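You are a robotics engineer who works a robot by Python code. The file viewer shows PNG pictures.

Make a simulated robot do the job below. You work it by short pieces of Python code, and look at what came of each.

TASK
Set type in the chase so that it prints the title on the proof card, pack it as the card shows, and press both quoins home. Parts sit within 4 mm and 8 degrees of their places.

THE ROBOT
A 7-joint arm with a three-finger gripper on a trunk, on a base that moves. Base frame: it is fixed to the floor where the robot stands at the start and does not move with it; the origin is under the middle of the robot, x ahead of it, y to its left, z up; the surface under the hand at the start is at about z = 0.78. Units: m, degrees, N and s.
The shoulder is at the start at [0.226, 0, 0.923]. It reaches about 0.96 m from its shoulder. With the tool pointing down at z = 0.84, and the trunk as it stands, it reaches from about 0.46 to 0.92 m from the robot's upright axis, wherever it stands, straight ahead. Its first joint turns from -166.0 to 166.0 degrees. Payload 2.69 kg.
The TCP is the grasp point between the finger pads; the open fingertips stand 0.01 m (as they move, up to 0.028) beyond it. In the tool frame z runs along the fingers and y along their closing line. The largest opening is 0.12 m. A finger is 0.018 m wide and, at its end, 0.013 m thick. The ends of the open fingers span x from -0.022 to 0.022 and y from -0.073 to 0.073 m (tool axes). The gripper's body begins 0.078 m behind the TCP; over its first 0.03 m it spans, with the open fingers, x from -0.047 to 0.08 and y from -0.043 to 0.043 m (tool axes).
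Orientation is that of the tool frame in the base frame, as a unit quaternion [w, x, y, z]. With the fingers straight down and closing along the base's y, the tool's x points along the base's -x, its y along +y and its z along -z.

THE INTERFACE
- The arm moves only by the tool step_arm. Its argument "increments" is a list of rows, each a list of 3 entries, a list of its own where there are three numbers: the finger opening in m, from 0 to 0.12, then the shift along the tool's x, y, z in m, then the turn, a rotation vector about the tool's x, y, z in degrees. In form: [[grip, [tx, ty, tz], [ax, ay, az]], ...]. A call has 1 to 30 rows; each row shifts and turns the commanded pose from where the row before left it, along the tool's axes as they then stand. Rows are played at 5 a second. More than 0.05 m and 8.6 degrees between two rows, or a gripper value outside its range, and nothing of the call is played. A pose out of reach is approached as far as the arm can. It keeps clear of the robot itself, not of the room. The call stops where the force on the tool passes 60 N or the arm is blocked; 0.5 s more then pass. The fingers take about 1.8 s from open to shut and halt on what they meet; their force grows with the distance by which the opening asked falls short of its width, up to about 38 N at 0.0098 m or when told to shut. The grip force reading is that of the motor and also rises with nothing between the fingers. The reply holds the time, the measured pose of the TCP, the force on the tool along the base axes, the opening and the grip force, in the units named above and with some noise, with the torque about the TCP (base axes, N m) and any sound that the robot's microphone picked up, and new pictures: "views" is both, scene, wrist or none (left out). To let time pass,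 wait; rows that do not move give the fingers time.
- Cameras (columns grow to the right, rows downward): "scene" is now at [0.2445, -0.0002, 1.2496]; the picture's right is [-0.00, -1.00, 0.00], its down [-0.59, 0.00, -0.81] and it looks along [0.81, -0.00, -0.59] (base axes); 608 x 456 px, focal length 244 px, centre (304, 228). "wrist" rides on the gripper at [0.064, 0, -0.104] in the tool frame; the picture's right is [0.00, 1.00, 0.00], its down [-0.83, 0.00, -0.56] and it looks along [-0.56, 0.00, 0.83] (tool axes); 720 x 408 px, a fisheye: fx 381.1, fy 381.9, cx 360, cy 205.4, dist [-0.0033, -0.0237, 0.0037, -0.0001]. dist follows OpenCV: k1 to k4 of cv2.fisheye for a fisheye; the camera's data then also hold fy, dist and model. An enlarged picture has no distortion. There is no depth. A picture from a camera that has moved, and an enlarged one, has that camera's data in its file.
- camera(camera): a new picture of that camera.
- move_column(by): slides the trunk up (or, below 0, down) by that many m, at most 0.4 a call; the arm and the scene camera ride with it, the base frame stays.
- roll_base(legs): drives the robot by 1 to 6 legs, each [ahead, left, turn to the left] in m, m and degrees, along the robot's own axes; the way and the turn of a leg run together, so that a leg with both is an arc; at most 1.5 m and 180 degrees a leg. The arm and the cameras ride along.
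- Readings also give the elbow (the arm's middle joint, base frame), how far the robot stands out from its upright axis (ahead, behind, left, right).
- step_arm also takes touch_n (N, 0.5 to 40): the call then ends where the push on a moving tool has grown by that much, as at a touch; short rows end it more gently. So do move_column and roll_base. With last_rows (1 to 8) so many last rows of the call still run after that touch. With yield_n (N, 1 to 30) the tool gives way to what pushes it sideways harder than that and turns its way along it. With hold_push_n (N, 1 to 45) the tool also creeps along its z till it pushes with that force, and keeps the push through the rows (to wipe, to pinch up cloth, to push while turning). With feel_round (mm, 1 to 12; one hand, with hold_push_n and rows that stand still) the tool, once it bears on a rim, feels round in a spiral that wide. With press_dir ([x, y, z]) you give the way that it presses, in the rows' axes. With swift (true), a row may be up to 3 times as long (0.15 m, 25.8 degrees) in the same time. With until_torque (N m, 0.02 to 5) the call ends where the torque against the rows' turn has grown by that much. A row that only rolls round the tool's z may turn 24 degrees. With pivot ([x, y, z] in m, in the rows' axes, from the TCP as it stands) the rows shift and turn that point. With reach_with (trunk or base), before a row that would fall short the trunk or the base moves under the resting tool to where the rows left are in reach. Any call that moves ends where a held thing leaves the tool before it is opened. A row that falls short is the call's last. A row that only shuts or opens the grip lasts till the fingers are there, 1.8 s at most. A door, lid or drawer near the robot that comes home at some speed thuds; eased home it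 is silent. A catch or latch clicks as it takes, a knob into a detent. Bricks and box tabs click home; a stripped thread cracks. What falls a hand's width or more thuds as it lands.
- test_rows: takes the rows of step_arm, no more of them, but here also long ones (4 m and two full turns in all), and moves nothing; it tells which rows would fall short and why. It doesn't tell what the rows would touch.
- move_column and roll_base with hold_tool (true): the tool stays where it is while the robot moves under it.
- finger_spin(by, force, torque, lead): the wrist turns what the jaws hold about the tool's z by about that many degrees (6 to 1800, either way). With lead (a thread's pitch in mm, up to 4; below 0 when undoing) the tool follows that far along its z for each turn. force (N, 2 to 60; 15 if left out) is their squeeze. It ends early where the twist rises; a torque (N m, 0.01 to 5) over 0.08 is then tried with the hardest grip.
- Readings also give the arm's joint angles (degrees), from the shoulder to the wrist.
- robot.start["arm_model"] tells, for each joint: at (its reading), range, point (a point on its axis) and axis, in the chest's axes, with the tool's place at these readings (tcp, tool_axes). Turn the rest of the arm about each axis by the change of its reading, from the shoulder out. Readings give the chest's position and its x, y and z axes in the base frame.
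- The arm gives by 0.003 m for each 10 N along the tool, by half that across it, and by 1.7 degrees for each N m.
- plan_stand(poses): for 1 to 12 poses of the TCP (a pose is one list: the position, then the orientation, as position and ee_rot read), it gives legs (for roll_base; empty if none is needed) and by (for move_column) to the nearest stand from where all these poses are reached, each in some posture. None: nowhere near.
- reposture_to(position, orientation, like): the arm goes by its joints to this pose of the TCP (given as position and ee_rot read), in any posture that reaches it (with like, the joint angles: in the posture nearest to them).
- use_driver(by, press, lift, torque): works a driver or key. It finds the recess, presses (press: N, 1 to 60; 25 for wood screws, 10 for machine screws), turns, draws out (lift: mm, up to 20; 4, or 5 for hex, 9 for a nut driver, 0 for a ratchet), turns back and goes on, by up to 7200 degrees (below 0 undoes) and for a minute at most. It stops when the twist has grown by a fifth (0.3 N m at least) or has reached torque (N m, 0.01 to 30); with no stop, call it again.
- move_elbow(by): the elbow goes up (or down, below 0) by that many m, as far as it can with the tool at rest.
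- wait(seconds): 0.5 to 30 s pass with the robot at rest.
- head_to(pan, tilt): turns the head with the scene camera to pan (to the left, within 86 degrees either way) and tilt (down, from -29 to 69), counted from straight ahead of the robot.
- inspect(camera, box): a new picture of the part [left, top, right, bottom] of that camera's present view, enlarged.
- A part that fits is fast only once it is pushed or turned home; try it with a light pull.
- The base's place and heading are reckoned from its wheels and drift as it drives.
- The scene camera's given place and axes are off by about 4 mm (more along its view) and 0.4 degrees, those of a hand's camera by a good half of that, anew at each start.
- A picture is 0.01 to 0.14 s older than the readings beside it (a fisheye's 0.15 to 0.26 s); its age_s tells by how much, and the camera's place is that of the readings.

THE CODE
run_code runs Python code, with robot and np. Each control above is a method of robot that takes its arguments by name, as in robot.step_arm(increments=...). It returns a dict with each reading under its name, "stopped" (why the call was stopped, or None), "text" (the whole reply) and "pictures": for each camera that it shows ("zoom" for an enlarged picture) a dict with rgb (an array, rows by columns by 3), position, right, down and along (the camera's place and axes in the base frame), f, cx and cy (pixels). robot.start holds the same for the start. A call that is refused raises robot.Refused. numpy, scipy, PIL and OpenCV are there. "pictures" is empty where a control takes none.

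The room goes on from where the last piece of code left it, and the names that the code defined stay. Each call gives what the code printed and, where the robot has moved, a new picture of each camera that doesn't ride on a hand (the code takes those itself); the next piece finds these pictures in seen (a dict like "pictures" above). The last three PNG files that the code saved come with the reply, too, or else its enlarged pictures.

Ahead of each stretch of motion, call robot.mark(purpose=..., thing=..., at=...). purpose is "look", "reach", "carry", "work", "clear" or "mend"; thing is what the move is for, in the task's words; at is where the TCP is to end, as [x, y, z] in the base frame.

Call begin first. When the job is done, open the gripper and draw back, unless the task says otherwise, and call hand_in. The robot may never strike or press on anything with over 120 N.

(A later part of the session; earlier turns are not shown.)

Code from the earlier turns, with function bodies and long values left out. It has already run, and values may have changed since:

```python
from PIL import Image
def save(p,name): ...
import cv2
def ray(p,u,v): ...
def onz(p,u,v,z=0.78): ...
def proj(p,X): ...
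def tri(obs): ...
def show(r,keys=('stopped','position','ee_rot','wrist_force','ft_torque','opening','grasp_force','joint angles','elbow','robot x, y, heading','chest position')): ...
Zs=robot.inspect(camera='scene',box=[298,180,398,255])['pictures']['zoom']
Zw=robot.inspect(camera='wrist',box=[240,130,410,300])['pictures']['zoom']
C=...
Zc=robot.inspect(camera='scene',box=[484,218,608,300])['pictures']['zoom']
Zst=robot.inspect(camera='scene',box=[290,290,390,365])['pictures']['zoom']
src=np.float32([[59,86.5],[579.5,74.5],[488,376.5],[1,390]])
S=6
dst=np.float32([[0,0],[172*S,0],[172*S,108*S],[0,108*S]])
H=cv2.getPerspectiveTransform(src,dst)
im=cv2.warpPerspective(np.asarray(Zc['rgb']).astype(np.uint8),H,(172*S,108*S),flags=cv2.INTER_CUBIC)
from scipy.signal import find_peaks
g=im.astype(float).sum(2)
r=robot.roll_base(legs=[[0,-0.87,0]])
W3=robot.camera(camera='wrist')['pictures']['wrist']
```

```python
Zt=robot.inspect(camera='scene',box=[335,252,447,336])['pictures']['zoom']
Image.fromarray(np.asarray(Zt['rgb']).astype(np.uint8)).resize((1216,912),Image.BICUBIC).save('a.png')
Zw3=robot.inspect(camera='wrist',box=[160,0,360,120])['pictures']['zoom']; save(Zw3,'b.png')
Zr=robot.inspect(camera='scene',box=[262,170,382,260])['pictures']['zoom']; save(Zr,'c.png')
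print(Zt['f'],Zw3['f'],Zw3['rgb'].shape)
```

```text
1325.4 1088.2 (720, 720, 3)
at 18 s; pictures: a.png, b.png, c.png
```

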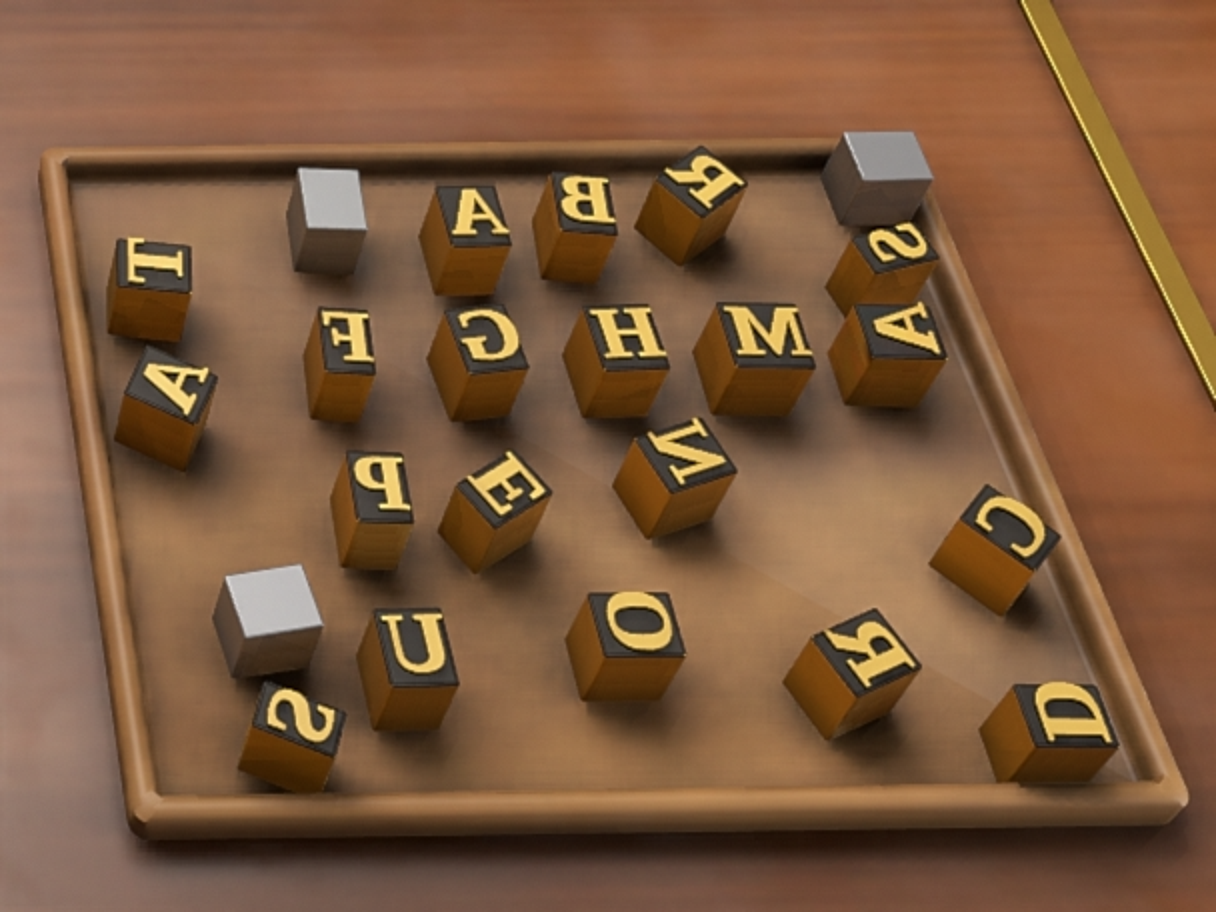

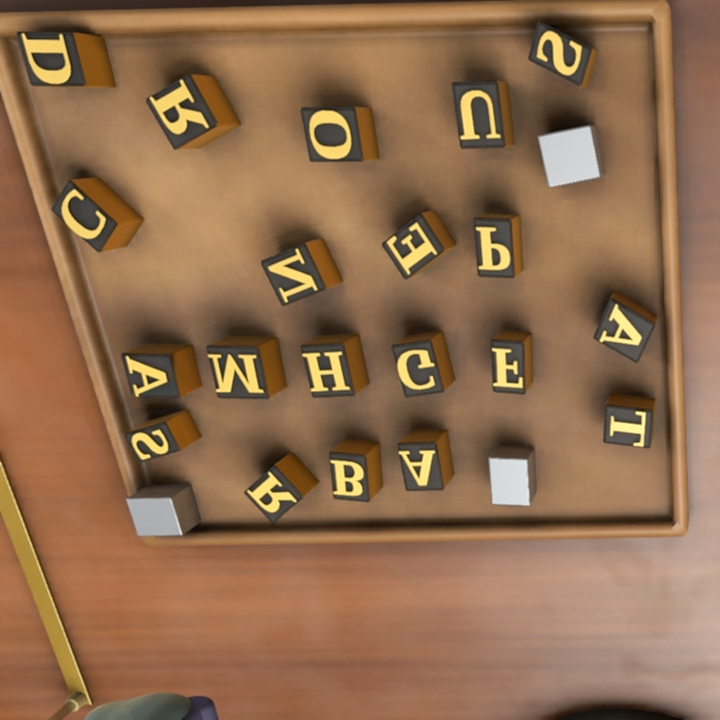

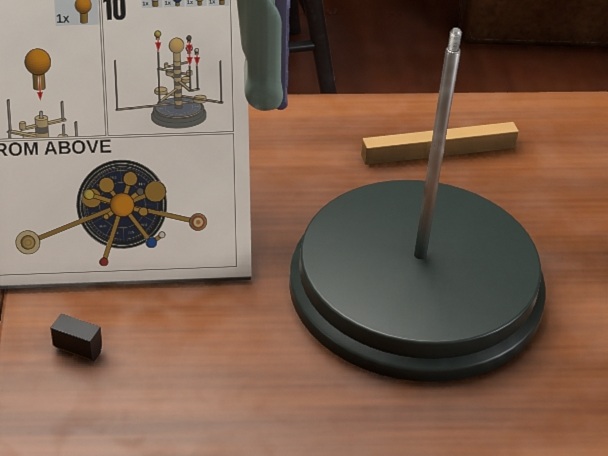

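```python
def s2(u,v): return ((u+0.5)/2-0.5,(v+0.5)/2-0.5)
pairs={'U':[((373,609),(503,147)),((441,608),(456,148)),((459,683),(452,82)),((386,686),(497,80))],
'sp':[((225,577),(599,177)),((301,565),(549,187)),((323,624),(538,136)),((245,637),(591,126))],
'tray':[((52,157),(680,530)),((140,808),(662,10))]}
for k,v in pairs.items():
    for a,b in v: print(k,tri([(Zt,*s2(*a)),(Zw3,*b)]))
# height from one view: top corner over bottom corner
def height(p,top,bot,zb):
    B=onz(p,*bot,zb); zs=np.arange(zb,zb+0.05,0.0001)
    e=[np.linalg.norm(proj(p,[B[0],B[1],z])-top) for z in zs]; i=np.argmin(e); return round(zs[i]-zb,4),round(e[i],1)
print(height(Zt,s2(386,686),s2(372,730),0.784),height(Zt,s2(459,683),s2(439,729),0.784))
print('space',height(Zt,s2(245,637),s2(235,677),0.784),height(Zt,s2(323,624),s2(309,665),0.784))
print('space',height(Zt,s2(303,231),s2(293,272),0.784),height(Zt,s2(368,231),s2(354,273),0.784))
print('A',height(Zt,s2(448,246),s2(433,295),0.784),height(Zt,s2(512,246),s2(494,294),0.784))
print('reglet',height(Zr,(367,149),(366,165),0.78),height(Zr,(519,135),(516,151),0.78))
print('quoin',height(Zr,(51,328),(53,346),0.78),height(Zr,(93,340),(93,359),0.78))
print('stick',height(Zst,(128,216),(128,233),0.78),height(Zst,(474,216),(468,234),0.78))
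print('chase',height(Zs,(191,364),(191,378),0.785),height(Zw,(536,156),(535,142),0.785),height(Zw,(235,501),(243,483),0.785),height(Zw,(551,105),(550,97),0.78))
print('long quoin',height(Zw,(110,651),(123,617),0.78),height(Zs,(349,90),(348,113),0.78))
```

```text
U (array([ 0.5335, -0.8344,  0.8074]), [array([-0.7,  0. ]), array([-0.9, -0.2])])
U (array([ 0.532 , -0.8495,  0.807 ]), [array([-0. ,  0.1]), array([-0.,  0.])])
U (array([ 0.5145, -0.8465,  0.8088]), [array([-1.5, -0. ]), array([-1.9, -0.5])])
U (array([ 0.5159, -0.8318,  0.8082]), [array([-0.1,  0.1]), array([-0., -0.])])
sp (array([ 0.5454, -0.805 ,  0.8058]), [array([-0.9, -0.1]), array([-1.1, -0.4])])
sp (array([ 0.5462, -0.8222,  0.8058]), [array([-1.3, -0.1]), array([-1.6, -0.4])])
sp (array([ 0.5318, -0.8227,  0.8067]), [array([-1.2, -0.1]), array([-1.5, -0.4])])
sp (array([ 0.5312, -0.8052,  0.8064]), [array([-1.4, -0.1]), array([-1.8, -0.6])])
tray (array([ 0.6688, -0.796 ,  0.7935]), [array([-1. , -0.2]), array([-1.2, -0.4])])
tray (array([ 0.5036, -0.7777,  0.7913]), [array([0.2, 0.2]), array([0.3, 0.1])])
(np.float64(0.0204), np.float64(2.2)) (np.float64(0.0219), np.float64(0.7))
space (np.float64(0.0186), np.float64(1.6)) (np.float64(0.0192), np.float64(0.7))
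space (np.float64(0.0176), np.float64(1.1)) (np.float64(0.0183), np.float64(0.1))
A (np.float64(0.0209), np.float64(1.5)) (np.float64(0.0207), np.float64(0.5))
reglet (np.float64(0.0147), np.float64(0.8)) (np.float64(0.0147), np.float64(0.5))
quoin (np.float64(0.0163), np.float64(0.5)) (np.float64(0.0171), np.float64(2.0))
stick (np.float64(0.0152), np.float64(0.9)) (np.float64(0.0156), np.float64(1.7))
chase (np.float64(0.0104), np.float64(1.6)) (np.float64(0.0096), np.float64(0.6)) (np.float64(0.0108), np.float64(3.9)) (np.float64(0.0058), np.float64(0.6))
long quoin (np.float64(0.0192), np.float64(3.0)) (np.float64(0.0172), np.float64(3.3))
at 18 s; pictures: none, as the robot has not moved
```

```python
from scipy.spatial.transform import Rotation as Rot
def projN(p,X):
    X=np.asarray(X,float)-np.array(p['position'])
    a=X@p['right']; b=X@p['down']; c=X@p['along']
    if p.get('model')=='fisheye':
        rr=np.hypot(a,b); th=np.arctan2(rr,c); k=p['dist']
        td=th*(1+k[0]*th**2+k[1]*th**4+k[2]*th**6+k[3]*th**8); s=td/np.maximum(rr,1e-12)
        return np.stack([p['cx']+p['f']*a*s,p['cy']+p['fy']*b*s],-1)
    return np.stack([p['cx']+p['f']*a/c,p['cy']+p.get('fy',p['f'])*b/c],-1)
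def ortho(p,c,ang,w,h,z,s=5):
    # top-down picture, centre c, 'up' at heading ang (deg); w,h in mm; s px per mm
    up=np.array([np.cos(np.radians(ang)),np.sin(np.radians(ang)),0]); rt=np.array([up[1],-up[0],0])
    U,V=np.meshgrid((np.arange(int(w*s))-w*s/2)/s/1000,(np.arange(int(h*s))-h*s/2)/s/1000)
    X=np.array([c[0],c[1],z])+U[...,None]*rt-V[...,None]*up
    uv=projN(p,X).astype(np.float32)
    return cv2.remap(np.asarray(p['rgb']).astype(np.uint8),uv[...,0],uv[...,1],cv2.INTER_CUBIC)
def grid(im,s,step=10):
    im=im.copy(); h,w=im.shape[:2]; ov=im.copy()
    for k in range(-30,31):
        x=int(round(w/2+k*step*s)); y=int(round(h/2-k*step*s))
        if 0<=x<w: cv2.line(ov,(x,0),(x,h),(0,255,255),1); cv2.putText(im,str(k*step),(x+2,12),0,0.38,(255,255,255),1)
        if 0<=y<h: cv2.line(ov,(0,y),(w,y),(0,255,255),1); cv2.putText(im,str(k*step),(2,y-2),0,0.38,(255,255,255),1)
    return cv2.addWeighted(ov,0.2,im,0.8,0)
TC=np.array([0.574,-0.9])
Image.fromarray(grid(ortho(Zt,TC,-7.4,260,200,0.8065),5)).save('a.png')
Image.fromarray(grid(ortho(Zw3,TC,-7.4,260,200,0.8065),5)).save('b.png')
```

```text
at 18 s; pictures: a.png, b.png
```

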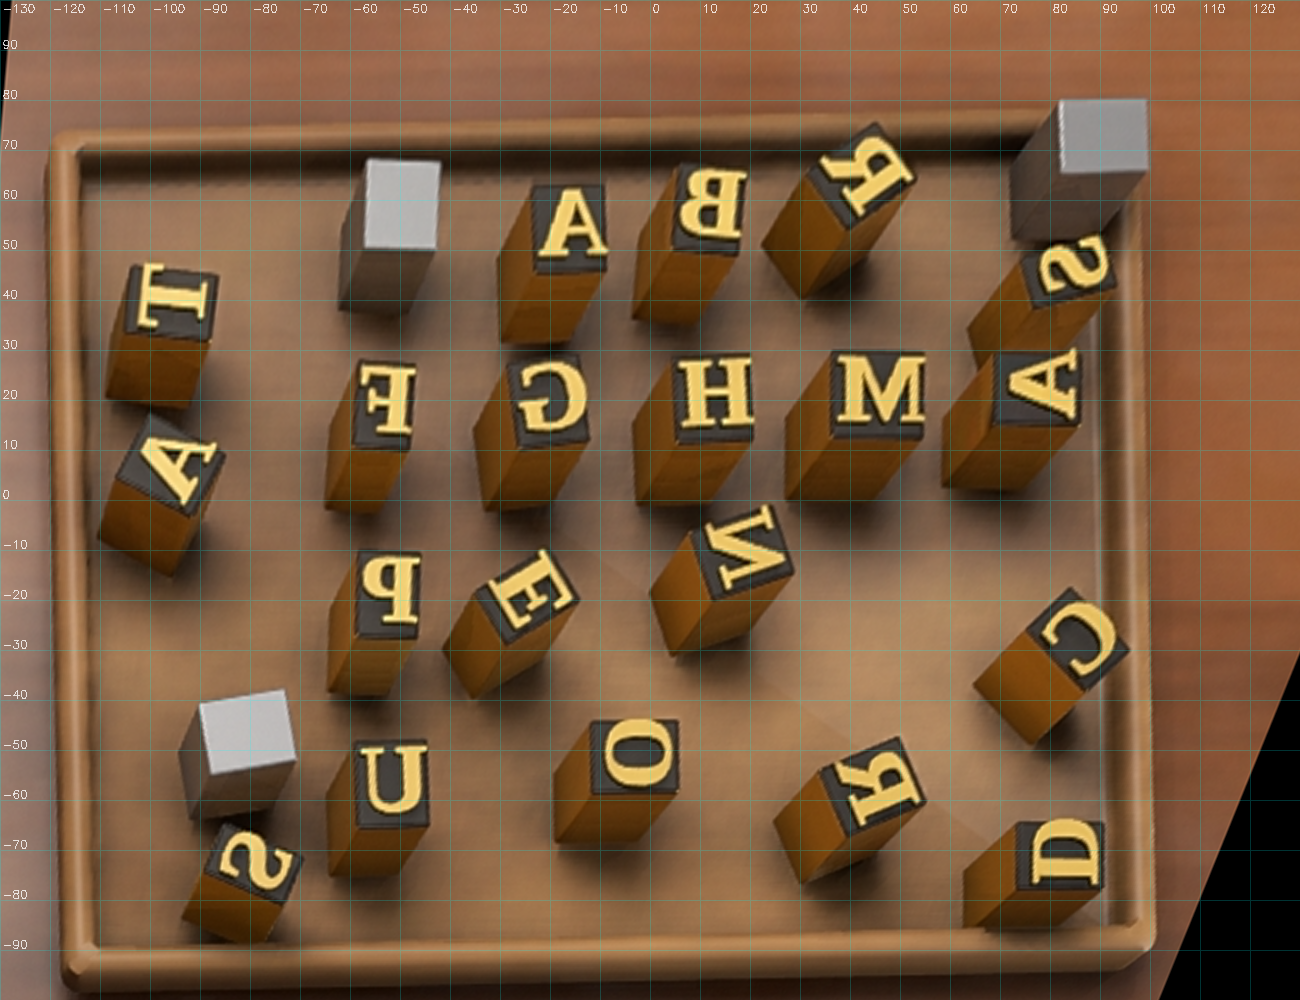

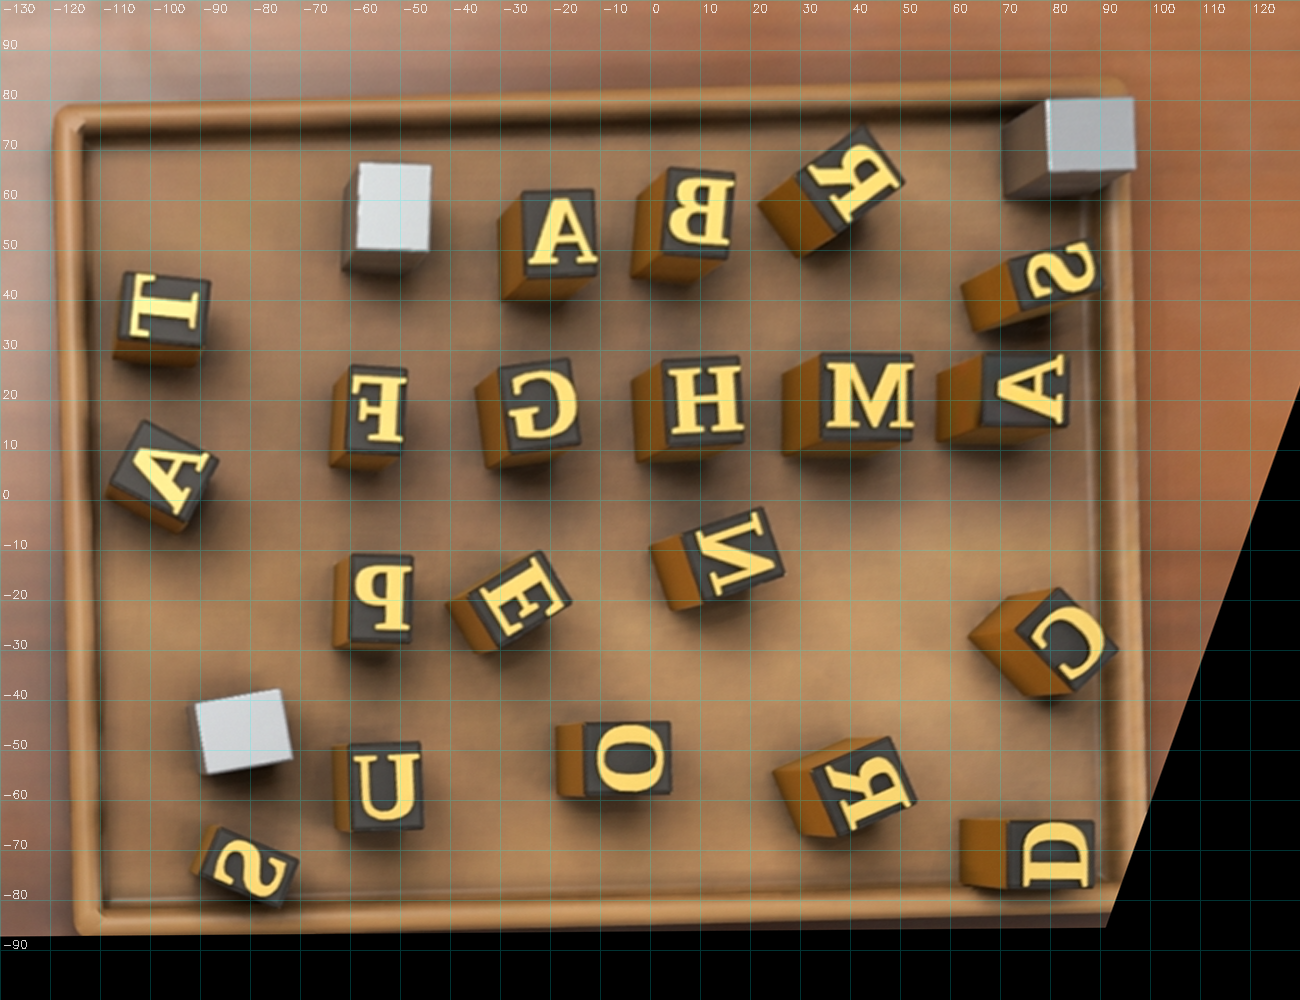

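```python
ST={'r':r,'grip':0.12}
def q2R(q): return Rot.from_quat([q[1],q[2],q[3],q[0]]).as_matrix()
def R2q(R): q=Rot.from_matrix(R).as_quat(); return [q[3],q[0],q[1],q[2]]
def Rdown(ay):
    # fingers down, tool y (two-finger side) at heading ay
    y=np.array([np.cos(np.radians(ay)),np.sin(np.radians(ay)),0]); z=np.array([0,0,-1.]); return np.column_stack([np.cross(y,z),y,z])
def yaw_of(R): return np.degrees(np.arctan2(R[1,1],R[0,1]))
def pose(r=None):
    r=r or ST['r']
    p=np.array(r['position'],float); R=q2R(r['ee_rot'])
    return p,R
AM=robot.start['arm_model']
def fk(q,r=None,all=False):
    r=r or ST['r']
    Rm=np.eye(3); t=np.zeros(3); pts=[]
    for i in range(7):
        a=np.array(AM['axis'][i]); a=a/np.linalg.norm(a); c=np.array(AM['point'][i]); pts.append(Rm@c+t)
        Ri=Rot.from_rotvec(a*np.radians(q[i]-AM['at'][i])).as_matrix(); t=Rm@(c-Ri@c)+t; Rm=Rm@Ri
    Rc=np.array(r['chest axes']).T; pc=np.array(r['chest position'])
    P=Rc@(Rm@np.array(AM['tcp'])+t)+pc; R=Rc@Rm@np.array(AM['tool_axes']).T
    if all: return P,R,[Rc@x+pc for x in pts]
    return P,R
print(fk(r['joint angles']),pose())
def wrap(a): return (a+180)%360-180
def mkrows(poses,grips,p0,R0):
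    rows=[]; p,R=p0,R0
    for (p1,R1),g in zip(poses,grips):
        rows.append([float(g),(R.T@(p1-p)).tolist(),np.degrees(Rot.from_matrix(R.T@R1).as_rotvec()).tolist()]); p,R=p1,R1
    return rows
def path(wps,dyaw,R1,vmax=0.04,wmax=8.0,yawspan=(0,1),blend=0.03,ease=2,p0=None,R0=None,nmin=1):
    # polyline with rounded corners; yaw turns by dyaw over the given share of the way; eased at both ends
    if p0 is None: p0,R0=pose()
    P=[p0]+[np.asarray(w,float) for w in wps]; pts=[P[0]]
    for i in range(1,len(P)-1):
        a=P[i-1]-P[i]; b=P[i+1]-P[i]; la,lb=np.linalg.norm(a),np.linalg.norm(b)
        d=min(blend,la*0.5,lb*0.5); A=P[i]+a/max(la,1e-9)*d; B=P[i]+b/max(lb,1e-9)*d
        for t in np.linspace(0,1,12): pts.append((1-t)**2*A+2*t*(1-t)*P[i]+t*t*B)
    pts.append(P[-1]); pts=np.array(pts); s=np.r_[0,np.cumsum(np.linalg.norm(np.diff(pts,axis=0),axis=1))]
    f=np.linspace(0,1,400); L=max(s[-1],1e-9)
    X=np.column_stack([np.interp(f*L,s+np.arange(len(s))*1e-12,pts[:,k]) for k in range(3)])
    w=np.clip((f-yawspan[0])/(yawspan[1]-yawspan[0]),0,1)
    Rz=lambda a: Rot.from_euler('z',a,degrees=True).as_matrix()
    res=Rot.from_matrix((Rz(dyaw)@R0).T@R1).as_rotvec()
    cost=np.r_[0,np.cumsum(np.maximum(np.linalg.norm(np.diff(X,axis=0),axis=1)/vmax,np.diff(w)*np.hypot(dyaw,np.degrees(np.linalg.norm(res)))/wmax))]+f*1e-9
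    n=max(nmin,1)
    while True:
        k=np.arange(n); v=np.minimum(1,np.minimum((k+1)/(ease+1),(n-k)/(ease+1)))
        if v.sum()>=cost[-1]: break
        n+=1
    c=np.cumsum(v)/v.sum()*cost[-1]; out=[]
    for ci in c:
        fi=np.interp(ci,cost,f); wi=np.interp(fi,f,w)
        out.append((np.array([np.interp(fi,f,X[:,k]) for k in range(3)]),Rz(dyaw*wi)@R0@Rot.from_rotvec(res*wi).as_matrix()))
    return out
def play(poses,grip=None,test=False,**kw):
    p0,R0=pose(); g=ST['grip'] if grip is None else grip
    grips=g if isinstance(g,(list,tuple)) else [g]*len(poses)
    rows=mkrows(poses,grips,p0,R0)
    if test: return robot.test_rows(increments=rows[:30])
    for i in range(0,len(rows),30):
        r=robot.step_arm(increments=rows[i:i+30],**kw); ST['r']=r; ST['grip']=grips[min(i+29,len(rows)-1)]
        if r['stopped']: break
    return r
def go(wps,ay=None,dyaw=None,grip=None,test=False,R1=None,vmax=0.04,wmax=8.0,yawspan=(0,1),blend=0.03,ease=2,nmin=1,**kw):
    p0,R0=pose()
    if np.ndim(wps)==1: wps=[wps]
    if R1 is None:
        if ay is None: ay=yaw_of(R0)+(dyaw or 0)
        R1=Rdown(ay)
    if dyaw is None: dyaw=wrap(yaw_of(R1)-yaw_of(R0))
    return play(path(wps,dyaw,R1,vmax,wmax,yawspan,blend,ease,nmin=nmin),grip,test,**kw)
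def T2B(x,y,c=TC,ang=-7.4):
    up=np.array([np.cos(np.radians(ang)),np.sin(np.radians(ang))]); rt=np.array([up[1],-up[0]]); return np.array(c[:2])+(x*rt+y*up)/1000
sp1=T2B(-51.3,58.7); print(sp1)
t=go([*sp1,0.90],ay=-7.4+180-0.5,test=True,grip=0.028); print(t['text'])
```

```text
(array([ 0.5995, -0.7709,  1.1261]), array([[-0.9921,  0.1256,  0.0008],
       [ 0.1256,  0.9921,  0.0002],
       [-0.0008,  0.0003, -1.    ]])) (array([ 0.5999, -0.769 ,  1.1272]), array([[-0.9921,  0.1258, -0.002 ],
       [ 0.1258,  0.9921,  0.0001],
       [ 0.002 , -0.0001, -1.    ]]))
[ 0.6388 -0.8567]
every row is in reach
at 18 s; pictures: scene
```

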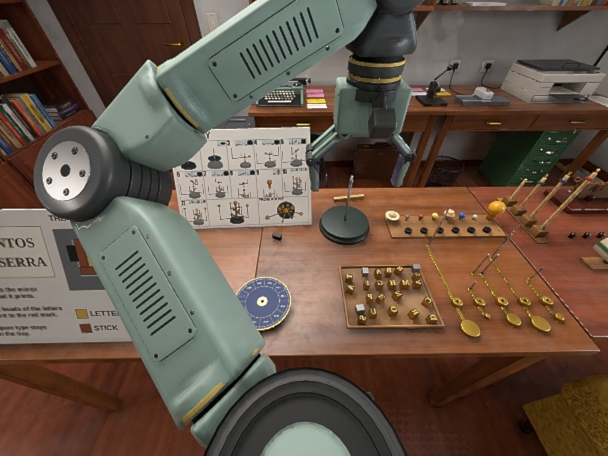

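```python
robot.mark(purpose='reach',thing='space for the first line',at=[sp1[0],sp1[1],0.815])
r=go([*sp1,0.90],ay=172.1,grip=0.026); show(r)
W4=robot.camera(camera='wrist')['pictures']['wrist']; save(W4,'a.png')
Zw4=robot.inspect(camera='wrist',box=[240,20,480,260])['pictures']['zoom']; save(Zw4,'b.png')
Sc=robot.camera(camera='scene')['pictures']['scene']; u,v=projN(Sc,pose()[0]); print(u,v)
Zs4=robot.inspect(camera='scene',box=[int(u-52),int(v-45),int(u+52),int(v+33)])['pictures']['zoom']; save(Zs4,'c.png')
```

```text
stopped: None | position: [0.6398, -0.8578, 0.8995] | ee_rot: [-0.002, -0.657, 0.754, 0.0] | wrist_force: [-1.6, -0.7, 0.4] | ft_torque: [0.03, 0.01, -0.05] | opening: 0.0265 | grasp_force: 0.0 | joint angles: [-38.4, 109.2, 85.4, 116.6, 70.7, 85.4, 12.5] | elbow: [0.5799, -0.5038, 1.1529] | robot x, y, heading: [0.0477, -0.6199, -7.4] | chest position: [0.1708, -0.6356, 1.0317]
372.16581673399645 247.1153655219615
at 22 s; pictures: scene, a.png, b.png, c.png
```

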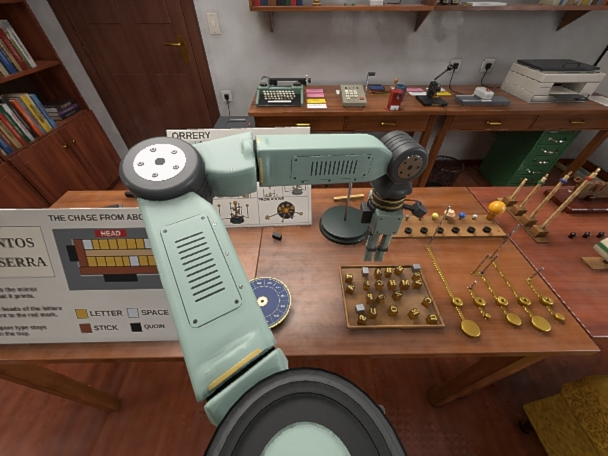

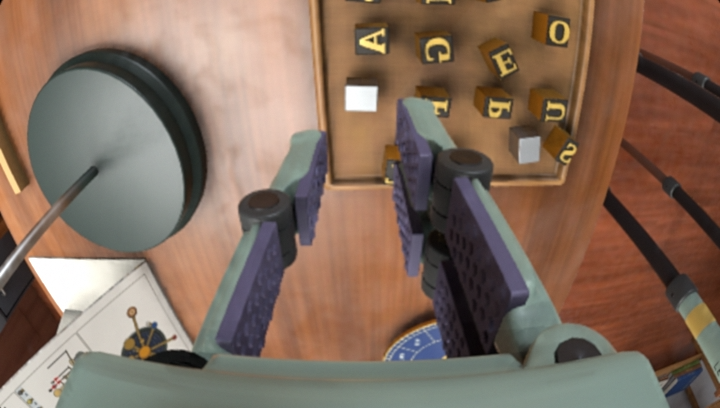

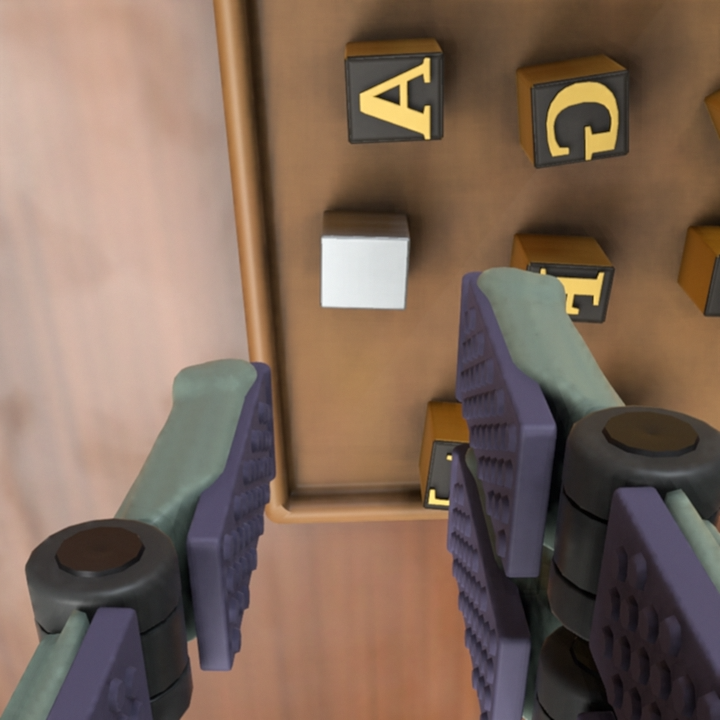

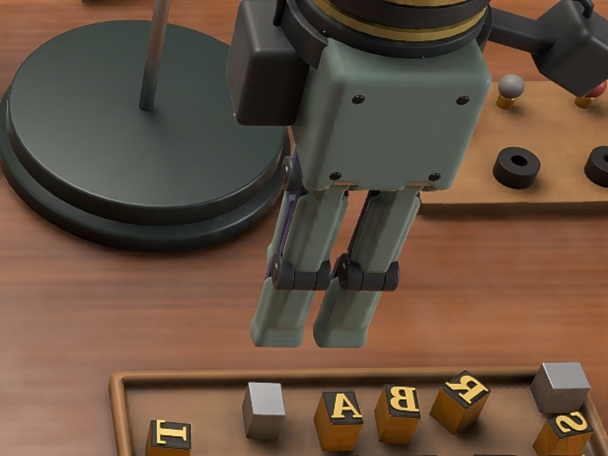

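```python
p,R=pose()
def totool(P,p,R): return dict(P,position=R.T@(P['position']-p),right=R.T@P['right'],down=R.T@P['down'],along=R.T@P['along'])
Wt=totool(Zw4,p,R); St=totool(Zs4,p,R); print({k:v for k,v in Wt.items() if k!='rgb'})
def onplane(P,u,v,ax,val):
    d=ray(P,u,v); o=P['position']; return o+d*(val-o[ax])/d[ax]
for nm,uv,x in (('thumb near',(268,364),0.009),('thumb far',(275,478),-0.009),('A near',(465,274),0.022),('A far',(457,395),0.004),('B near',(453,450),-0.004),('B far',(447,545),-0.022),('thumb back',(176,375),0.009),('A back',(563,285),0.022)):
    print(nm,1000*onplane(Wt,*uv,0,x))
for uv in ((252,346),(301,347),(317,346),(365,347)): print(uv,1000*onplane(St,*uv,1,0.024))
Za=robot.inspect(camera='wrist',box=[280,85,460,265])['pictures']['zoom']; save(Za,'a.png')
Zb=robot.inspect(camera='wrist',box=[380,90,460,220])['pictures']['zoom']; save(Zb,'b.png')
Zc2=robot.inspect(camera='wrist',box=[320,15,440,135])['pictures']['zoom']; save(Zc2,'c.png')
```

```text
{'position': array([ 0.0653,  0.0008, -0.104 ]), 'right': array([0.0032, 1.    , 0.001 ]), 'down': array([-0.8304,  0.0032, -0.5571]), 'along': array([-0.5572,  0.0009,  0.8304]), 'f': 1008.4, 'cx': 359.9, 'cy': 562.2, 'age_s': 0.241}
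thumb near [  9.     -12.1951  30.1865]
thumb far [ -9.     -11.9394  29.4572]
A near [22.     14.8968 30.099 ]
A far [ 4.     14.9108 30.9391]
B near [-4.     14.6316 29.1392]
B far [-22.      14.8057  31.1008]
thumb back [  9.     -24.6138  26.218 ]
A back [22.     27.3414 25.7367]
(252, 346) [-21.4536  24.      23.9594]
(301, 347) [-1.3884 24.     24.3098]
(317, 346) [ 4.9877 24.     23.5411]
(365, 347) [24.6256 24.     23.8976]
at 22 s; pictures: a.png, b.png, c.png
```

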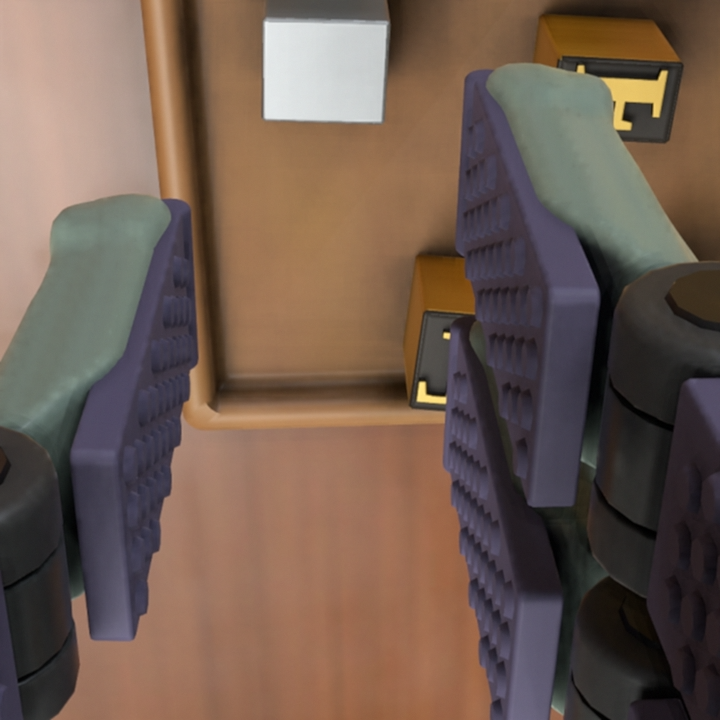

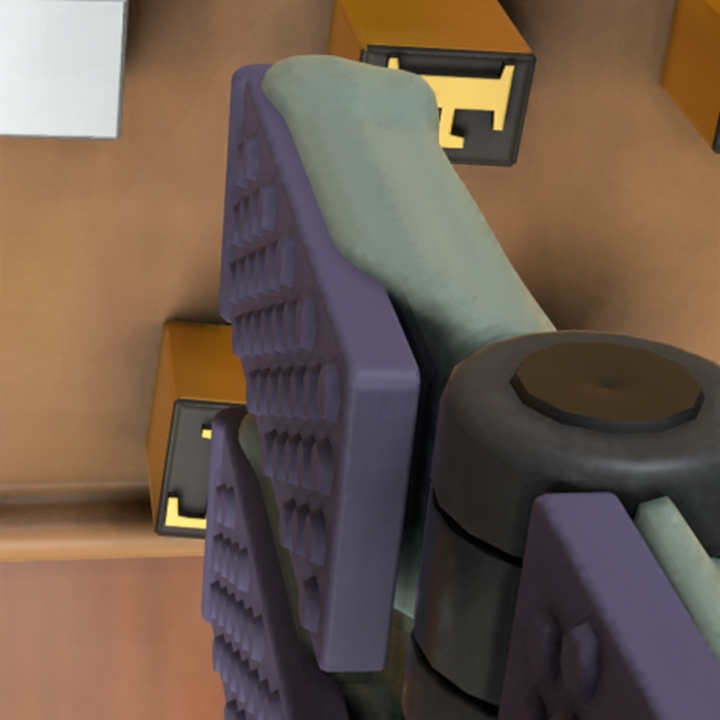

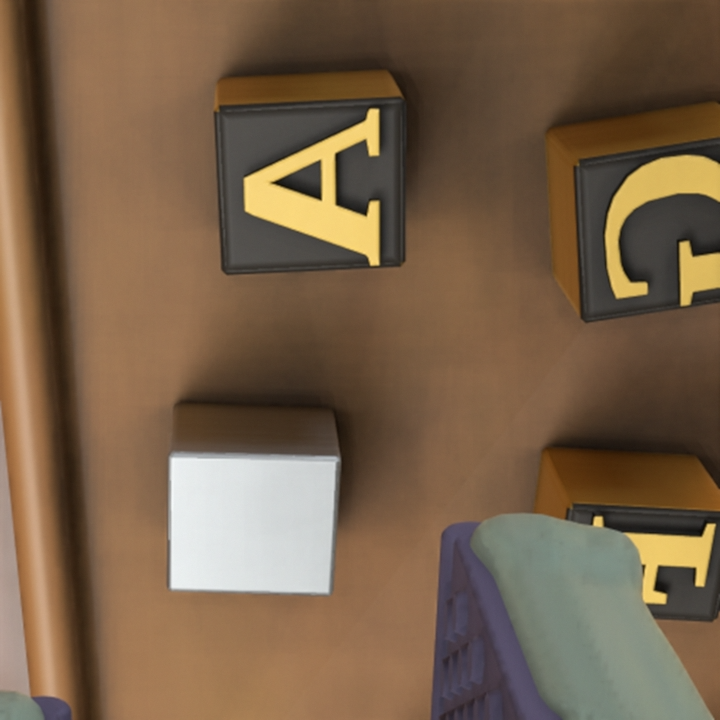

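```python
c=robot.camera(camera='wrist'); print(c.keys())
r=robot.wait(seconds=0.5); show(r); ST['r']=r
p,R=pose(); c=robot.camera(camera='wrist')['pictures']['wrist']
for P in (W4,Zw4,c): print(P['position'],{k:v for k,v in totool(P,p,R).items() if k in('position','right','down','along')})
print(fk(r['joint angles']))
import glob; print(glob.glob('/usr/share/fonts/**/*.ttf',recursive=True)[:40])
```

```text
dict_keys(['stopped', 'text', 'taken', 'pictures'])
stopped: None | position: [0.6396, -0.8576, 0.8996] | ee_rot: [-0.002, -0.656, 0.755, -0.001] | wrist_force: [-0.6, 0.1, 0.3] | ft_torque: [0.02, 0.01, -0.02] | opening: 0.0265 | grasp_force: 0.0 | joint angles: [-38.4, 109.2, 85.4, 116.7, 70.7, 85.3, 12.5] | elbow: [0.5799, -0.5038, 1.1529] | robot x, y, heading: [0.0477, -0.6199, -7.4] | chest position: [0.1709, -0.6356, 1.0317]
[ 0.6304 -0.9221  1.0037] {'position': array([ 0.0656,  0.0002, -0.1038]), 'right': array([ 0.006 ,  1.    , -0.0005]), 'down': array([-0.8297,  0.0047, -0.5582]), 'along': array([-0.5583,  0.0037,  0.8297])}
[ 0.6304 -0.9221  1.0037] {'position': array([ 0.0656,  0.0002, -0.1038]), 'right': array([ 0.006 ,  1.    , -0.0005]), 'down': array([-0.8297,  0.0047, -0.5582]), 'along': array([-0.5583,  0.0037,  0.8297])}
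[ 0.63   -0.9218  1.0038] {'position': array([ 0.0654,  0.0007, -0.1039]), 'right': array([0.0045, 1.    , 0.0001]), 'down': array([-0.8302,  0.0038, -0.5574]), 'along': array([-0.5574,  0.0023,  0.8302])}
(array([ 0.6394, -0.8589,  0.9001]), array([[-0.1386, -0.9903, -0.0016],
       [-0.9903,  0.1386, -0.0019],
       [ 0.0022,  0.0013, -1.    ]]))
[]
at 22 s; pictures: scene
```

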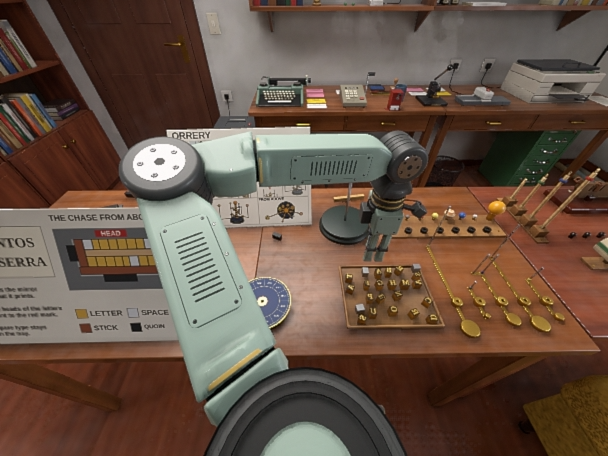

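```python
from scipy import ndimage, optimize
CAM=dict(position=np.array([0.064,-0.0005,-0.104]),right=Wt['right'].copy(),down=Wt['down'].copy(),along=Wt['along'].copy())
def rehang(P,r=None):
    p,R=pose(r); return dict(P,position=p+R@CAM['position'],right=R@CAM['right'],down=R@CAM['down'],along=R@CAM['along'],stated={k:P[k] for k in CAM},tcp=(p,R))
FISH={k:W4[k] for k in ('f','fy','cx','cy','dist','model')}
def wzoom(X,half=60):
    # enlarged hand-camera picture round the point X
    p,R=pose(); F=dict(FISH,position=p+R@CAM['position'],right=R@CAM['right'],down=R@CAM['down'],along=R@CAM['along'])
    u,v=projN(F,X); u=np.clip(u,half,720-half); v=np.clip(v,half,408-half)
    return rehang(robot.inspect(camera='wrist',box=[int(u-half),int(v-half),int(u+half),int(v+half)])['pictures']['zoom'])
def szoom(X,hw=51):
    Sc=robot.camera(camera='scene')['pictures']['scene']; u,v=projN(Sc,X); hh=hw*0.75
    u=np.clip(u,hw,608-hw); v=np.clip(v,hh,456-hh)
    return robot.inspect(camera='scene',box=[int(u-hw),int(v-hh),int(u+hw),int(v+hh)])['pictures']['zoom']
def axes(ang): up=np.array([np.cos(np.radians(ang)),np.sin(np.radians(ang))]); return np.array([up[1],-up[0]]),up
def deglyph(im):
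    f=im.astype(float); m=(f[...,0]>150)&(f[...,1]>0.74*f[...,0])&(f[...,2]<0.72*f[...,0])
    m=ndimage.binary_dilation(m,iterations=2); o=im.copy(); o[m]=(50,48,45); return o
def fit_top(P,c,ang,w,l,z,rng=3,arng=8,glyph=True,edges=(1,1,1,1),s=10,pad=8):
    # rectangle w (across) by l (along ang); edges: head, right, foot, left
    W,Hh=w+2*pad,l+2*pad; im=ortho(P,c,ang,W,Hh,z,s); src=deglyph(im) if glyph else im
    lab=cv2.cvtColor(src,cv2.COLOR_RGB2LAB).astype(float); lab[...,1:]*=2.5
    gx=np.sqrt((ndimage.gaussian_filter(lab,(1.5,1.5,0),order=(0,1,0))**2).sum(2)); gy=np.sqrt((ndimage.gaussian_filter(lab,(1.5,1.5,0),order=(1,0,0))**2).sum(2))
    gx=np.sqrt(gx); gy=np.sqrt(gy); t=np.linspace(-0.44,0.44,30); o=np.ones_like(t)
    def sc(dx,dy,a,w=w,l=l):
        ca,sa=np.cos(np.radians(a)),np.sin(np.radians(a)); tot=0
        for e,(X,Y,G) in zip(edges,((t*w,o*l/2,gy),(o*w/2,t*l,gx),(t*w,-o*l/2,gy),(-o*w/2,t*l,gx))):
            if e: tot+=e*ndimage.map_coordinates(G,[(Hh/2-(dy+sa*X+ca*Y))*s,(W/2+dx+ca*X-sa*Y)*s],order=1).mean()
        return tot
    best=max(((sc(dx,dy,a),dx,dy,a) for a in np.arange(-arng,arng+.1,2) for dx in np.arange(-rng,rng+.1,0.4) for dy in np.arange(-rng,rng+.1,0.4)))
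    x0=np.array([*best[1:],w,l]); 
    ww=lambda x:(x[3] if edges[1] and edges[3] else w, x[4] if edges[0] and edges[2] else l)
    res=optimize.minimize(lambda x:-sc(*x[:3],*ww(x))+0.1*((x[3]-w)**2+(x[4]-l)**2),x0,method='Nelder-Mead',options=dict(initial_simplex=np.vstack([x0,x0+np.diag([.2,.2,1,.2,.2])]),xatol=0.005,fatol=1e-4))
    dx,dy,a=res.x[:3]; w2,l2=ww(res.x); rt,up=axes(ang); c2=np.array(c[:2])+(dx*rt+dy*up)/1000
    ca,sa=np.cos(np.radians(a)),np.sin(np.radians(a))
    pts=np.array([[(W/2+dx+ca*X-sa*Y)*s,(Hh/2-(dy+sa*X+ca*Y))*s] for X,Y in ((-w2/2,l2/2),(w2/2,l2/2),(w2/2,-l2/2),(-w2/2,-l2/2))])
    im=im.copy(); cv2.polylines(im,[np.int32(pts*16)],True,(0,255,0),1,cv2.LINE_AA,4)
    return dict(c=c2,ang=ang+a,w=w2,l=l2,score=-res.fun,im=im,d=(dx,dy,a))
def strip(ims,name,cols=8):
    h=max(i.shape[0] for i in ims); w=max(i.shape[1] for i in ims); rows=(len(ims)+cols-1)//cols
    o=np.zeros((h*rows,w*min(cols,len(ims)),3),np.uint8)
    for k,i in enumerate(ims): o[(k//cols)*h:(k//cols)*h+i.shape[0],(k%cols)*w:(k%cols)*w+i.shape[1]]=i
    Image.fromarray(o).save(name)
MAP={ # x,y (mm in the tray map), head direction (map angle, 90 = away), width
'sp1':(-51.3,58.7,89.5,15),'A1':(-17.5,54,91,15),'B':(10.5,58.5,86,13),'R1':(41,64,35,14),'sp2':(88,73,1,15),'S1':(82,46,15,11),'A2':(76,22.5,180,15),
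'M':(44,21,90,18),'H':(10.5,20,92,15),'G':(-22,19.5,98,15),'F':(-54.5,18,89,12),'T':(-97,38.5,176,14),'A3':(-97,5.5,150,15),'P':(-53.7,-19.5,89,12),
'E':(-26,-20,33,13),'N':(17,-11,20,15),'C':(83,-28,135,13),'sp3':(-81.3,-46,10,15),'U':(-53,-57,91,15),'O':(-4.3,-51.7,0,15),'R2':(43,-56.5,22,15),'D':(80,-70.7,0,14),'S2':(-80,-73.5,-22,11)}
F3={}
for k,(x,y,a,w) in MAP.items():
    F3[k]=f=fit_top(Zw3,T2B(x,y),a-90-7.4,w-0.4,17.6,0.8055 if k[:2]=='sp' else 0.8065,rng=1.6,arng=6,glyph=k[:2]!='sp',pad=4); print(k,f['c'],round(f['ang'],1),round(f['w'],1),round(f['l'],1))
strip([f['im'] for f in F3.values()],'a.png',6)
Zh=wzoom([*sp1,0.805],75); ims=[]
for z in (0.803,0.805,0.807):
    f=fit_top(Zh,F3['sp1']['c'],F3['sp1']['ang'],15,18,z,glyph=False); ims.append(f['im']); print(z,{k:v for k,v in f.items() if k!='im'})
    f=fit_top(Zh,F3['A1']['c'],F3['A1']['ang'],15,18,z); ims.append(f['im']); print(z,{k:v for k,v in f.items() if k!='im'})
strip(ims,'b.png',4)
```

```text
sp1 [ 0.6391 -0.8569] -9.2 14.4 17.3
A1 [ 0.6293 -0.8888] -4.6 14.8 18.0
B [ 0.6299 -0.9163] -13.0 12.8 18.0
R1 [ 0.6332 -0.9475] -61.6 13.4 17.9
sp2 [ 0.6355 -0.9973] -95.3 14.5 17.7
S1 [ 0.6084 -0.9863] -81.9 10.9 17.8
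A2 [ 0.5861 -0.9772] 81.2 14.8 17.8
M [ 0.5889 -0.9451] -7.6 18.0 17.8
H [ 0.5923 -0.9123] -4.1 14.5 17.8
G [ 0.5956 -0.8805] 0.6 15.0 17.8
F [ 0.5989 -0.8478] -11.2 11.8 17.8
T [ 0.6243 -0.8085] 75.7 13.8 17.9
A3 [ 0.5923 -0.8043] 54.7 14.8 17.8
P [ 0.5616 -0.8433] -8.4 11.4 17.8
E [ 0.5579 -0.8715] -64.6 12.8 17.8
N [ 0.5611 -0.9149] -78.9 14.7 17.6
C [ 0.5358 -0.9792] 37.6 13.1 17.8
sp3 [ 0.5387 -0.8135] -87.4 14.5 17.5
U [ 0.5241 -0.8402] -5.9 14.9 17.7
O [ 0.5235 -0.8888] -96.5 14.8 17.8
R2 [ 0.5118 -0.935 ] -73.6 14.8 17.9
D [ 0.4935 -0.9702] -97.9 13.7 17.7
S2 [ 0.5115 -0.811 ] -120.3 10.7 17.8
0.803 {'c': array([ 0.6387, -0.8564]), 'ang': np.float64(-9.655445713223045), 'w': np.float64(14.474254389235597), 'l': np.float64(17.003649516514074), 'score': np.float64(18.321024112262823), 'd': (np.float64(-0.41288299942041107), np.float64(-0.4477067155555814), np.float64(-0.44418113185660246))}
0.803 {'c': array([ 0.6286, -0.8875]), 'ang': np.float64(-5.56714146624651), 'w': np.float64(14.911280334376606), 'l': np.float64(17.930252461402326), 'score': np.float64(14.574726137441026), 'd': (np.float64(-1.1863163198037658), np.float64(-0.7547149239040357), np.float64(-0.9517796066328373))}
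0.805 {'c': array([ 0.6379, -0.8575]), 'ang': np.float64(-9.21144575163158), 'w': np.float64(15.320722354676903), 'l': np.float64(18.188008977612746), 'score': np.float64(11.796985016447481), 'd': (np.float64(0.7603299861379319), np.float64(-1.0940603324398093), np.float64(-0.00018117026513720508))}
0.805 {'c': array([ 0.6287, -0.8879]), 'ang': np.float64(-5.499140974683644), 'w': np.float64(14.752313157746803), 'l': np.float64(17.75907297688108), 'score': np.float64(14.590599736511713), 'd': (np.float64(-0.8627548504238588), np.float64(-0.698915836974689), np.float64(-0.8837791150699708))}
0.807 {'c': array([ 0.6378, -0.8581]), 'ang': np.float64(-9.211797072711041), 'w': np.float64(15.226100795264038), 'l': np.float64(17.87554300887571), 'score': np.float64(11.844399006931987), 'd': (np.float64(1.4125082741793835), np.float64(-1.0361423979163877), np.float64(-0.0005324913445980923))}
0.807 {'c': array([ 0.6287, -0.8882]), 'ang': np.float64(-5.472017461487823), 'w': np.float64(14.617910346075211), 'l': np.float64(17.581423247596195), 'score': np.float64(14.577561694729605), 'd': (np.float64(-0.5329453878981898), np.float64(-0.6467689436496644), np.float64(-0.8566556018741502))}
at 22 s; pictures: a.png, b.png
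```

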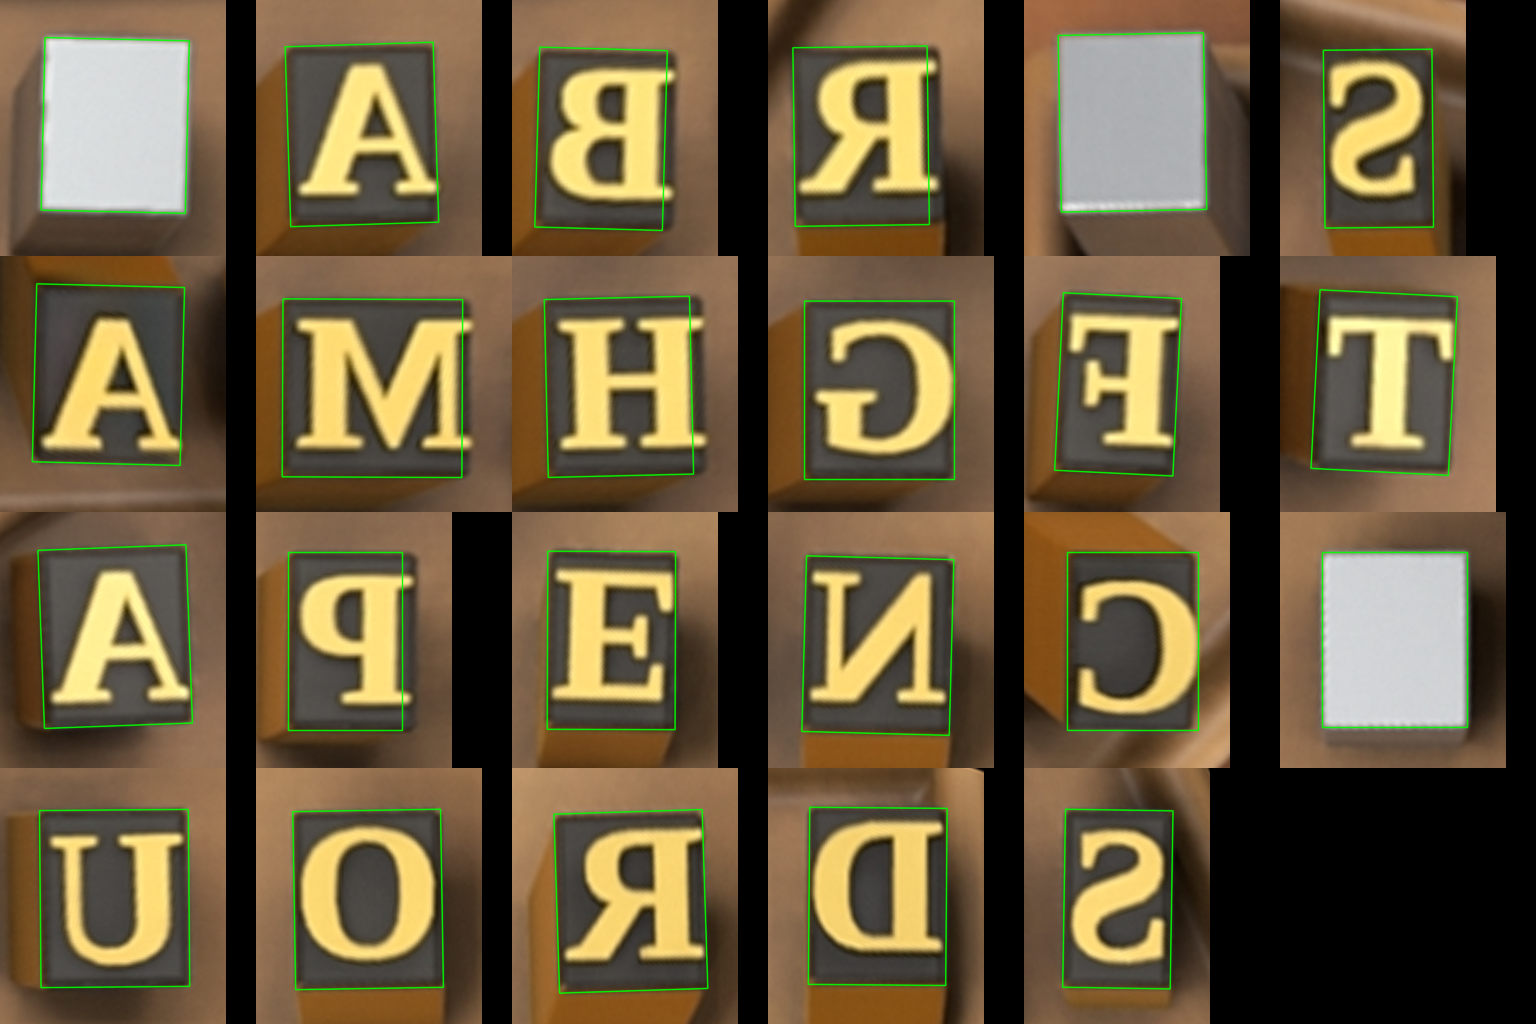

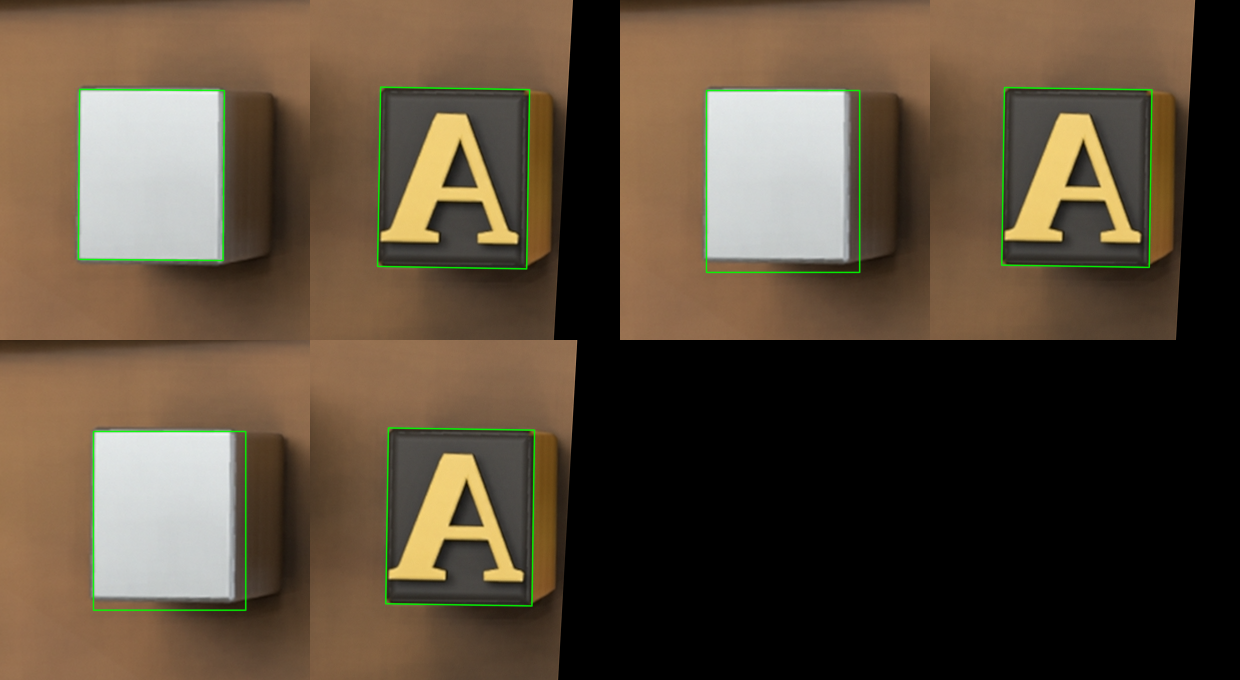

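```python
MAP['E']=(-26,-20,213,13)
for k,w in dict(B=14,R1=15,M=19,H=16,P=13).items(): MAP[k]=MAP[k][:3]+(w,)
Zall=rehang(robot.inspect(camera='wrist',box=[335,0,585,175])['pictures']['zoom']); save(Zall,'a.png')
ks=['A1','G','P','E','O','U']; 
for k,(x,y,a,w) in MAP.items():
    F3[k]=fit_top(Zw3,T2B(x,y),a-90-7.4,w-0.3,17.7,0.8055 if k[:2]=='sp' else 0.8065,rng=1.6,arng=6,glyph=k[:2]!='sp',pad=4)
FN={k:fit_top(Zall,F3[k]['c'],F3[k]['ang'],MAP[k][3]-0.3,17.7,0.8065,rng=2,arng=2) for k in ks}
strip([f['im'] for f in FN.values()],'b.png',3)
def lift(P,c,z0,z): o=P['position']; X=np.array([*c,z0]); return (o+(X-o)*(z-o[2])/(z0-o[2]))[:2]
for z in (0.801,0.803,0.805,0.807,0.809):
    A=np.array([complex(*lift(Zw3,F3[k]['c'],0.8065,z)) for k in ks]); B=np.array([complex(*lift(Zall,FN[k]['c'],0.8065,z)) for k in ks])
    m=np.vdot(A-A.mean(),B-B.mean())/np.vdot(A-A.mean(),A-A.mean()); print(z,abs(m),np.degrees(np.angle(m)),1000*(B-A).mean(),np.round(1000*abs((B-B.mean())-m*(A-A.mean())),2))
print({k:(round(f['w'],2),round(f['l'],2)) for k,f in FN.items()})
```

```text
0.801 1.000284646157428 -0.14259366089527545 (-1.8541986943197049+3.3233947002487643j) [0.03 0.08 0.1  0.01 0.1  0.05]
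0.803 0.9950560566383407 -0.1425936608952703 (-1.0509140968672133+2.2942548812518817j) [0.03 0.08 0.1  0.01 0.1  0.05]
0.805 0.9897783262403159 -0.14259366089526196 (-0.24762949941474022+1.2651150622551657j) [0.03 0.08 0.1  0.01 0.1  0.05]
0.807 0.9844507589169083 -0.14259366089529485 (0.5556550980377143+0.23597524325832026j) [0.02 0.08 0.1  0.01 0.1  0.05]
0.809 0.9790726454139601 -0.14259366089528308 (1.3589396954901503-0.7931645757384882j) [0.02 0.08 0.1  0.01 0.1  0.05]
{'A1': (np.float64(14.65), np.float64(17.66)), 'G': (np.float64(14.6), np.float64(17.6)), 'P': (np.float64(12.59), np.float64(17.49)), 'E': (np.float64(12.63), np.float64(17.44)), 'O': (np.float64(14.7), np.float64(17.5)), 'U': (np.float64(14.51), np.float64(17.5))}
at 22 s; pictures: a.png, b.png
```

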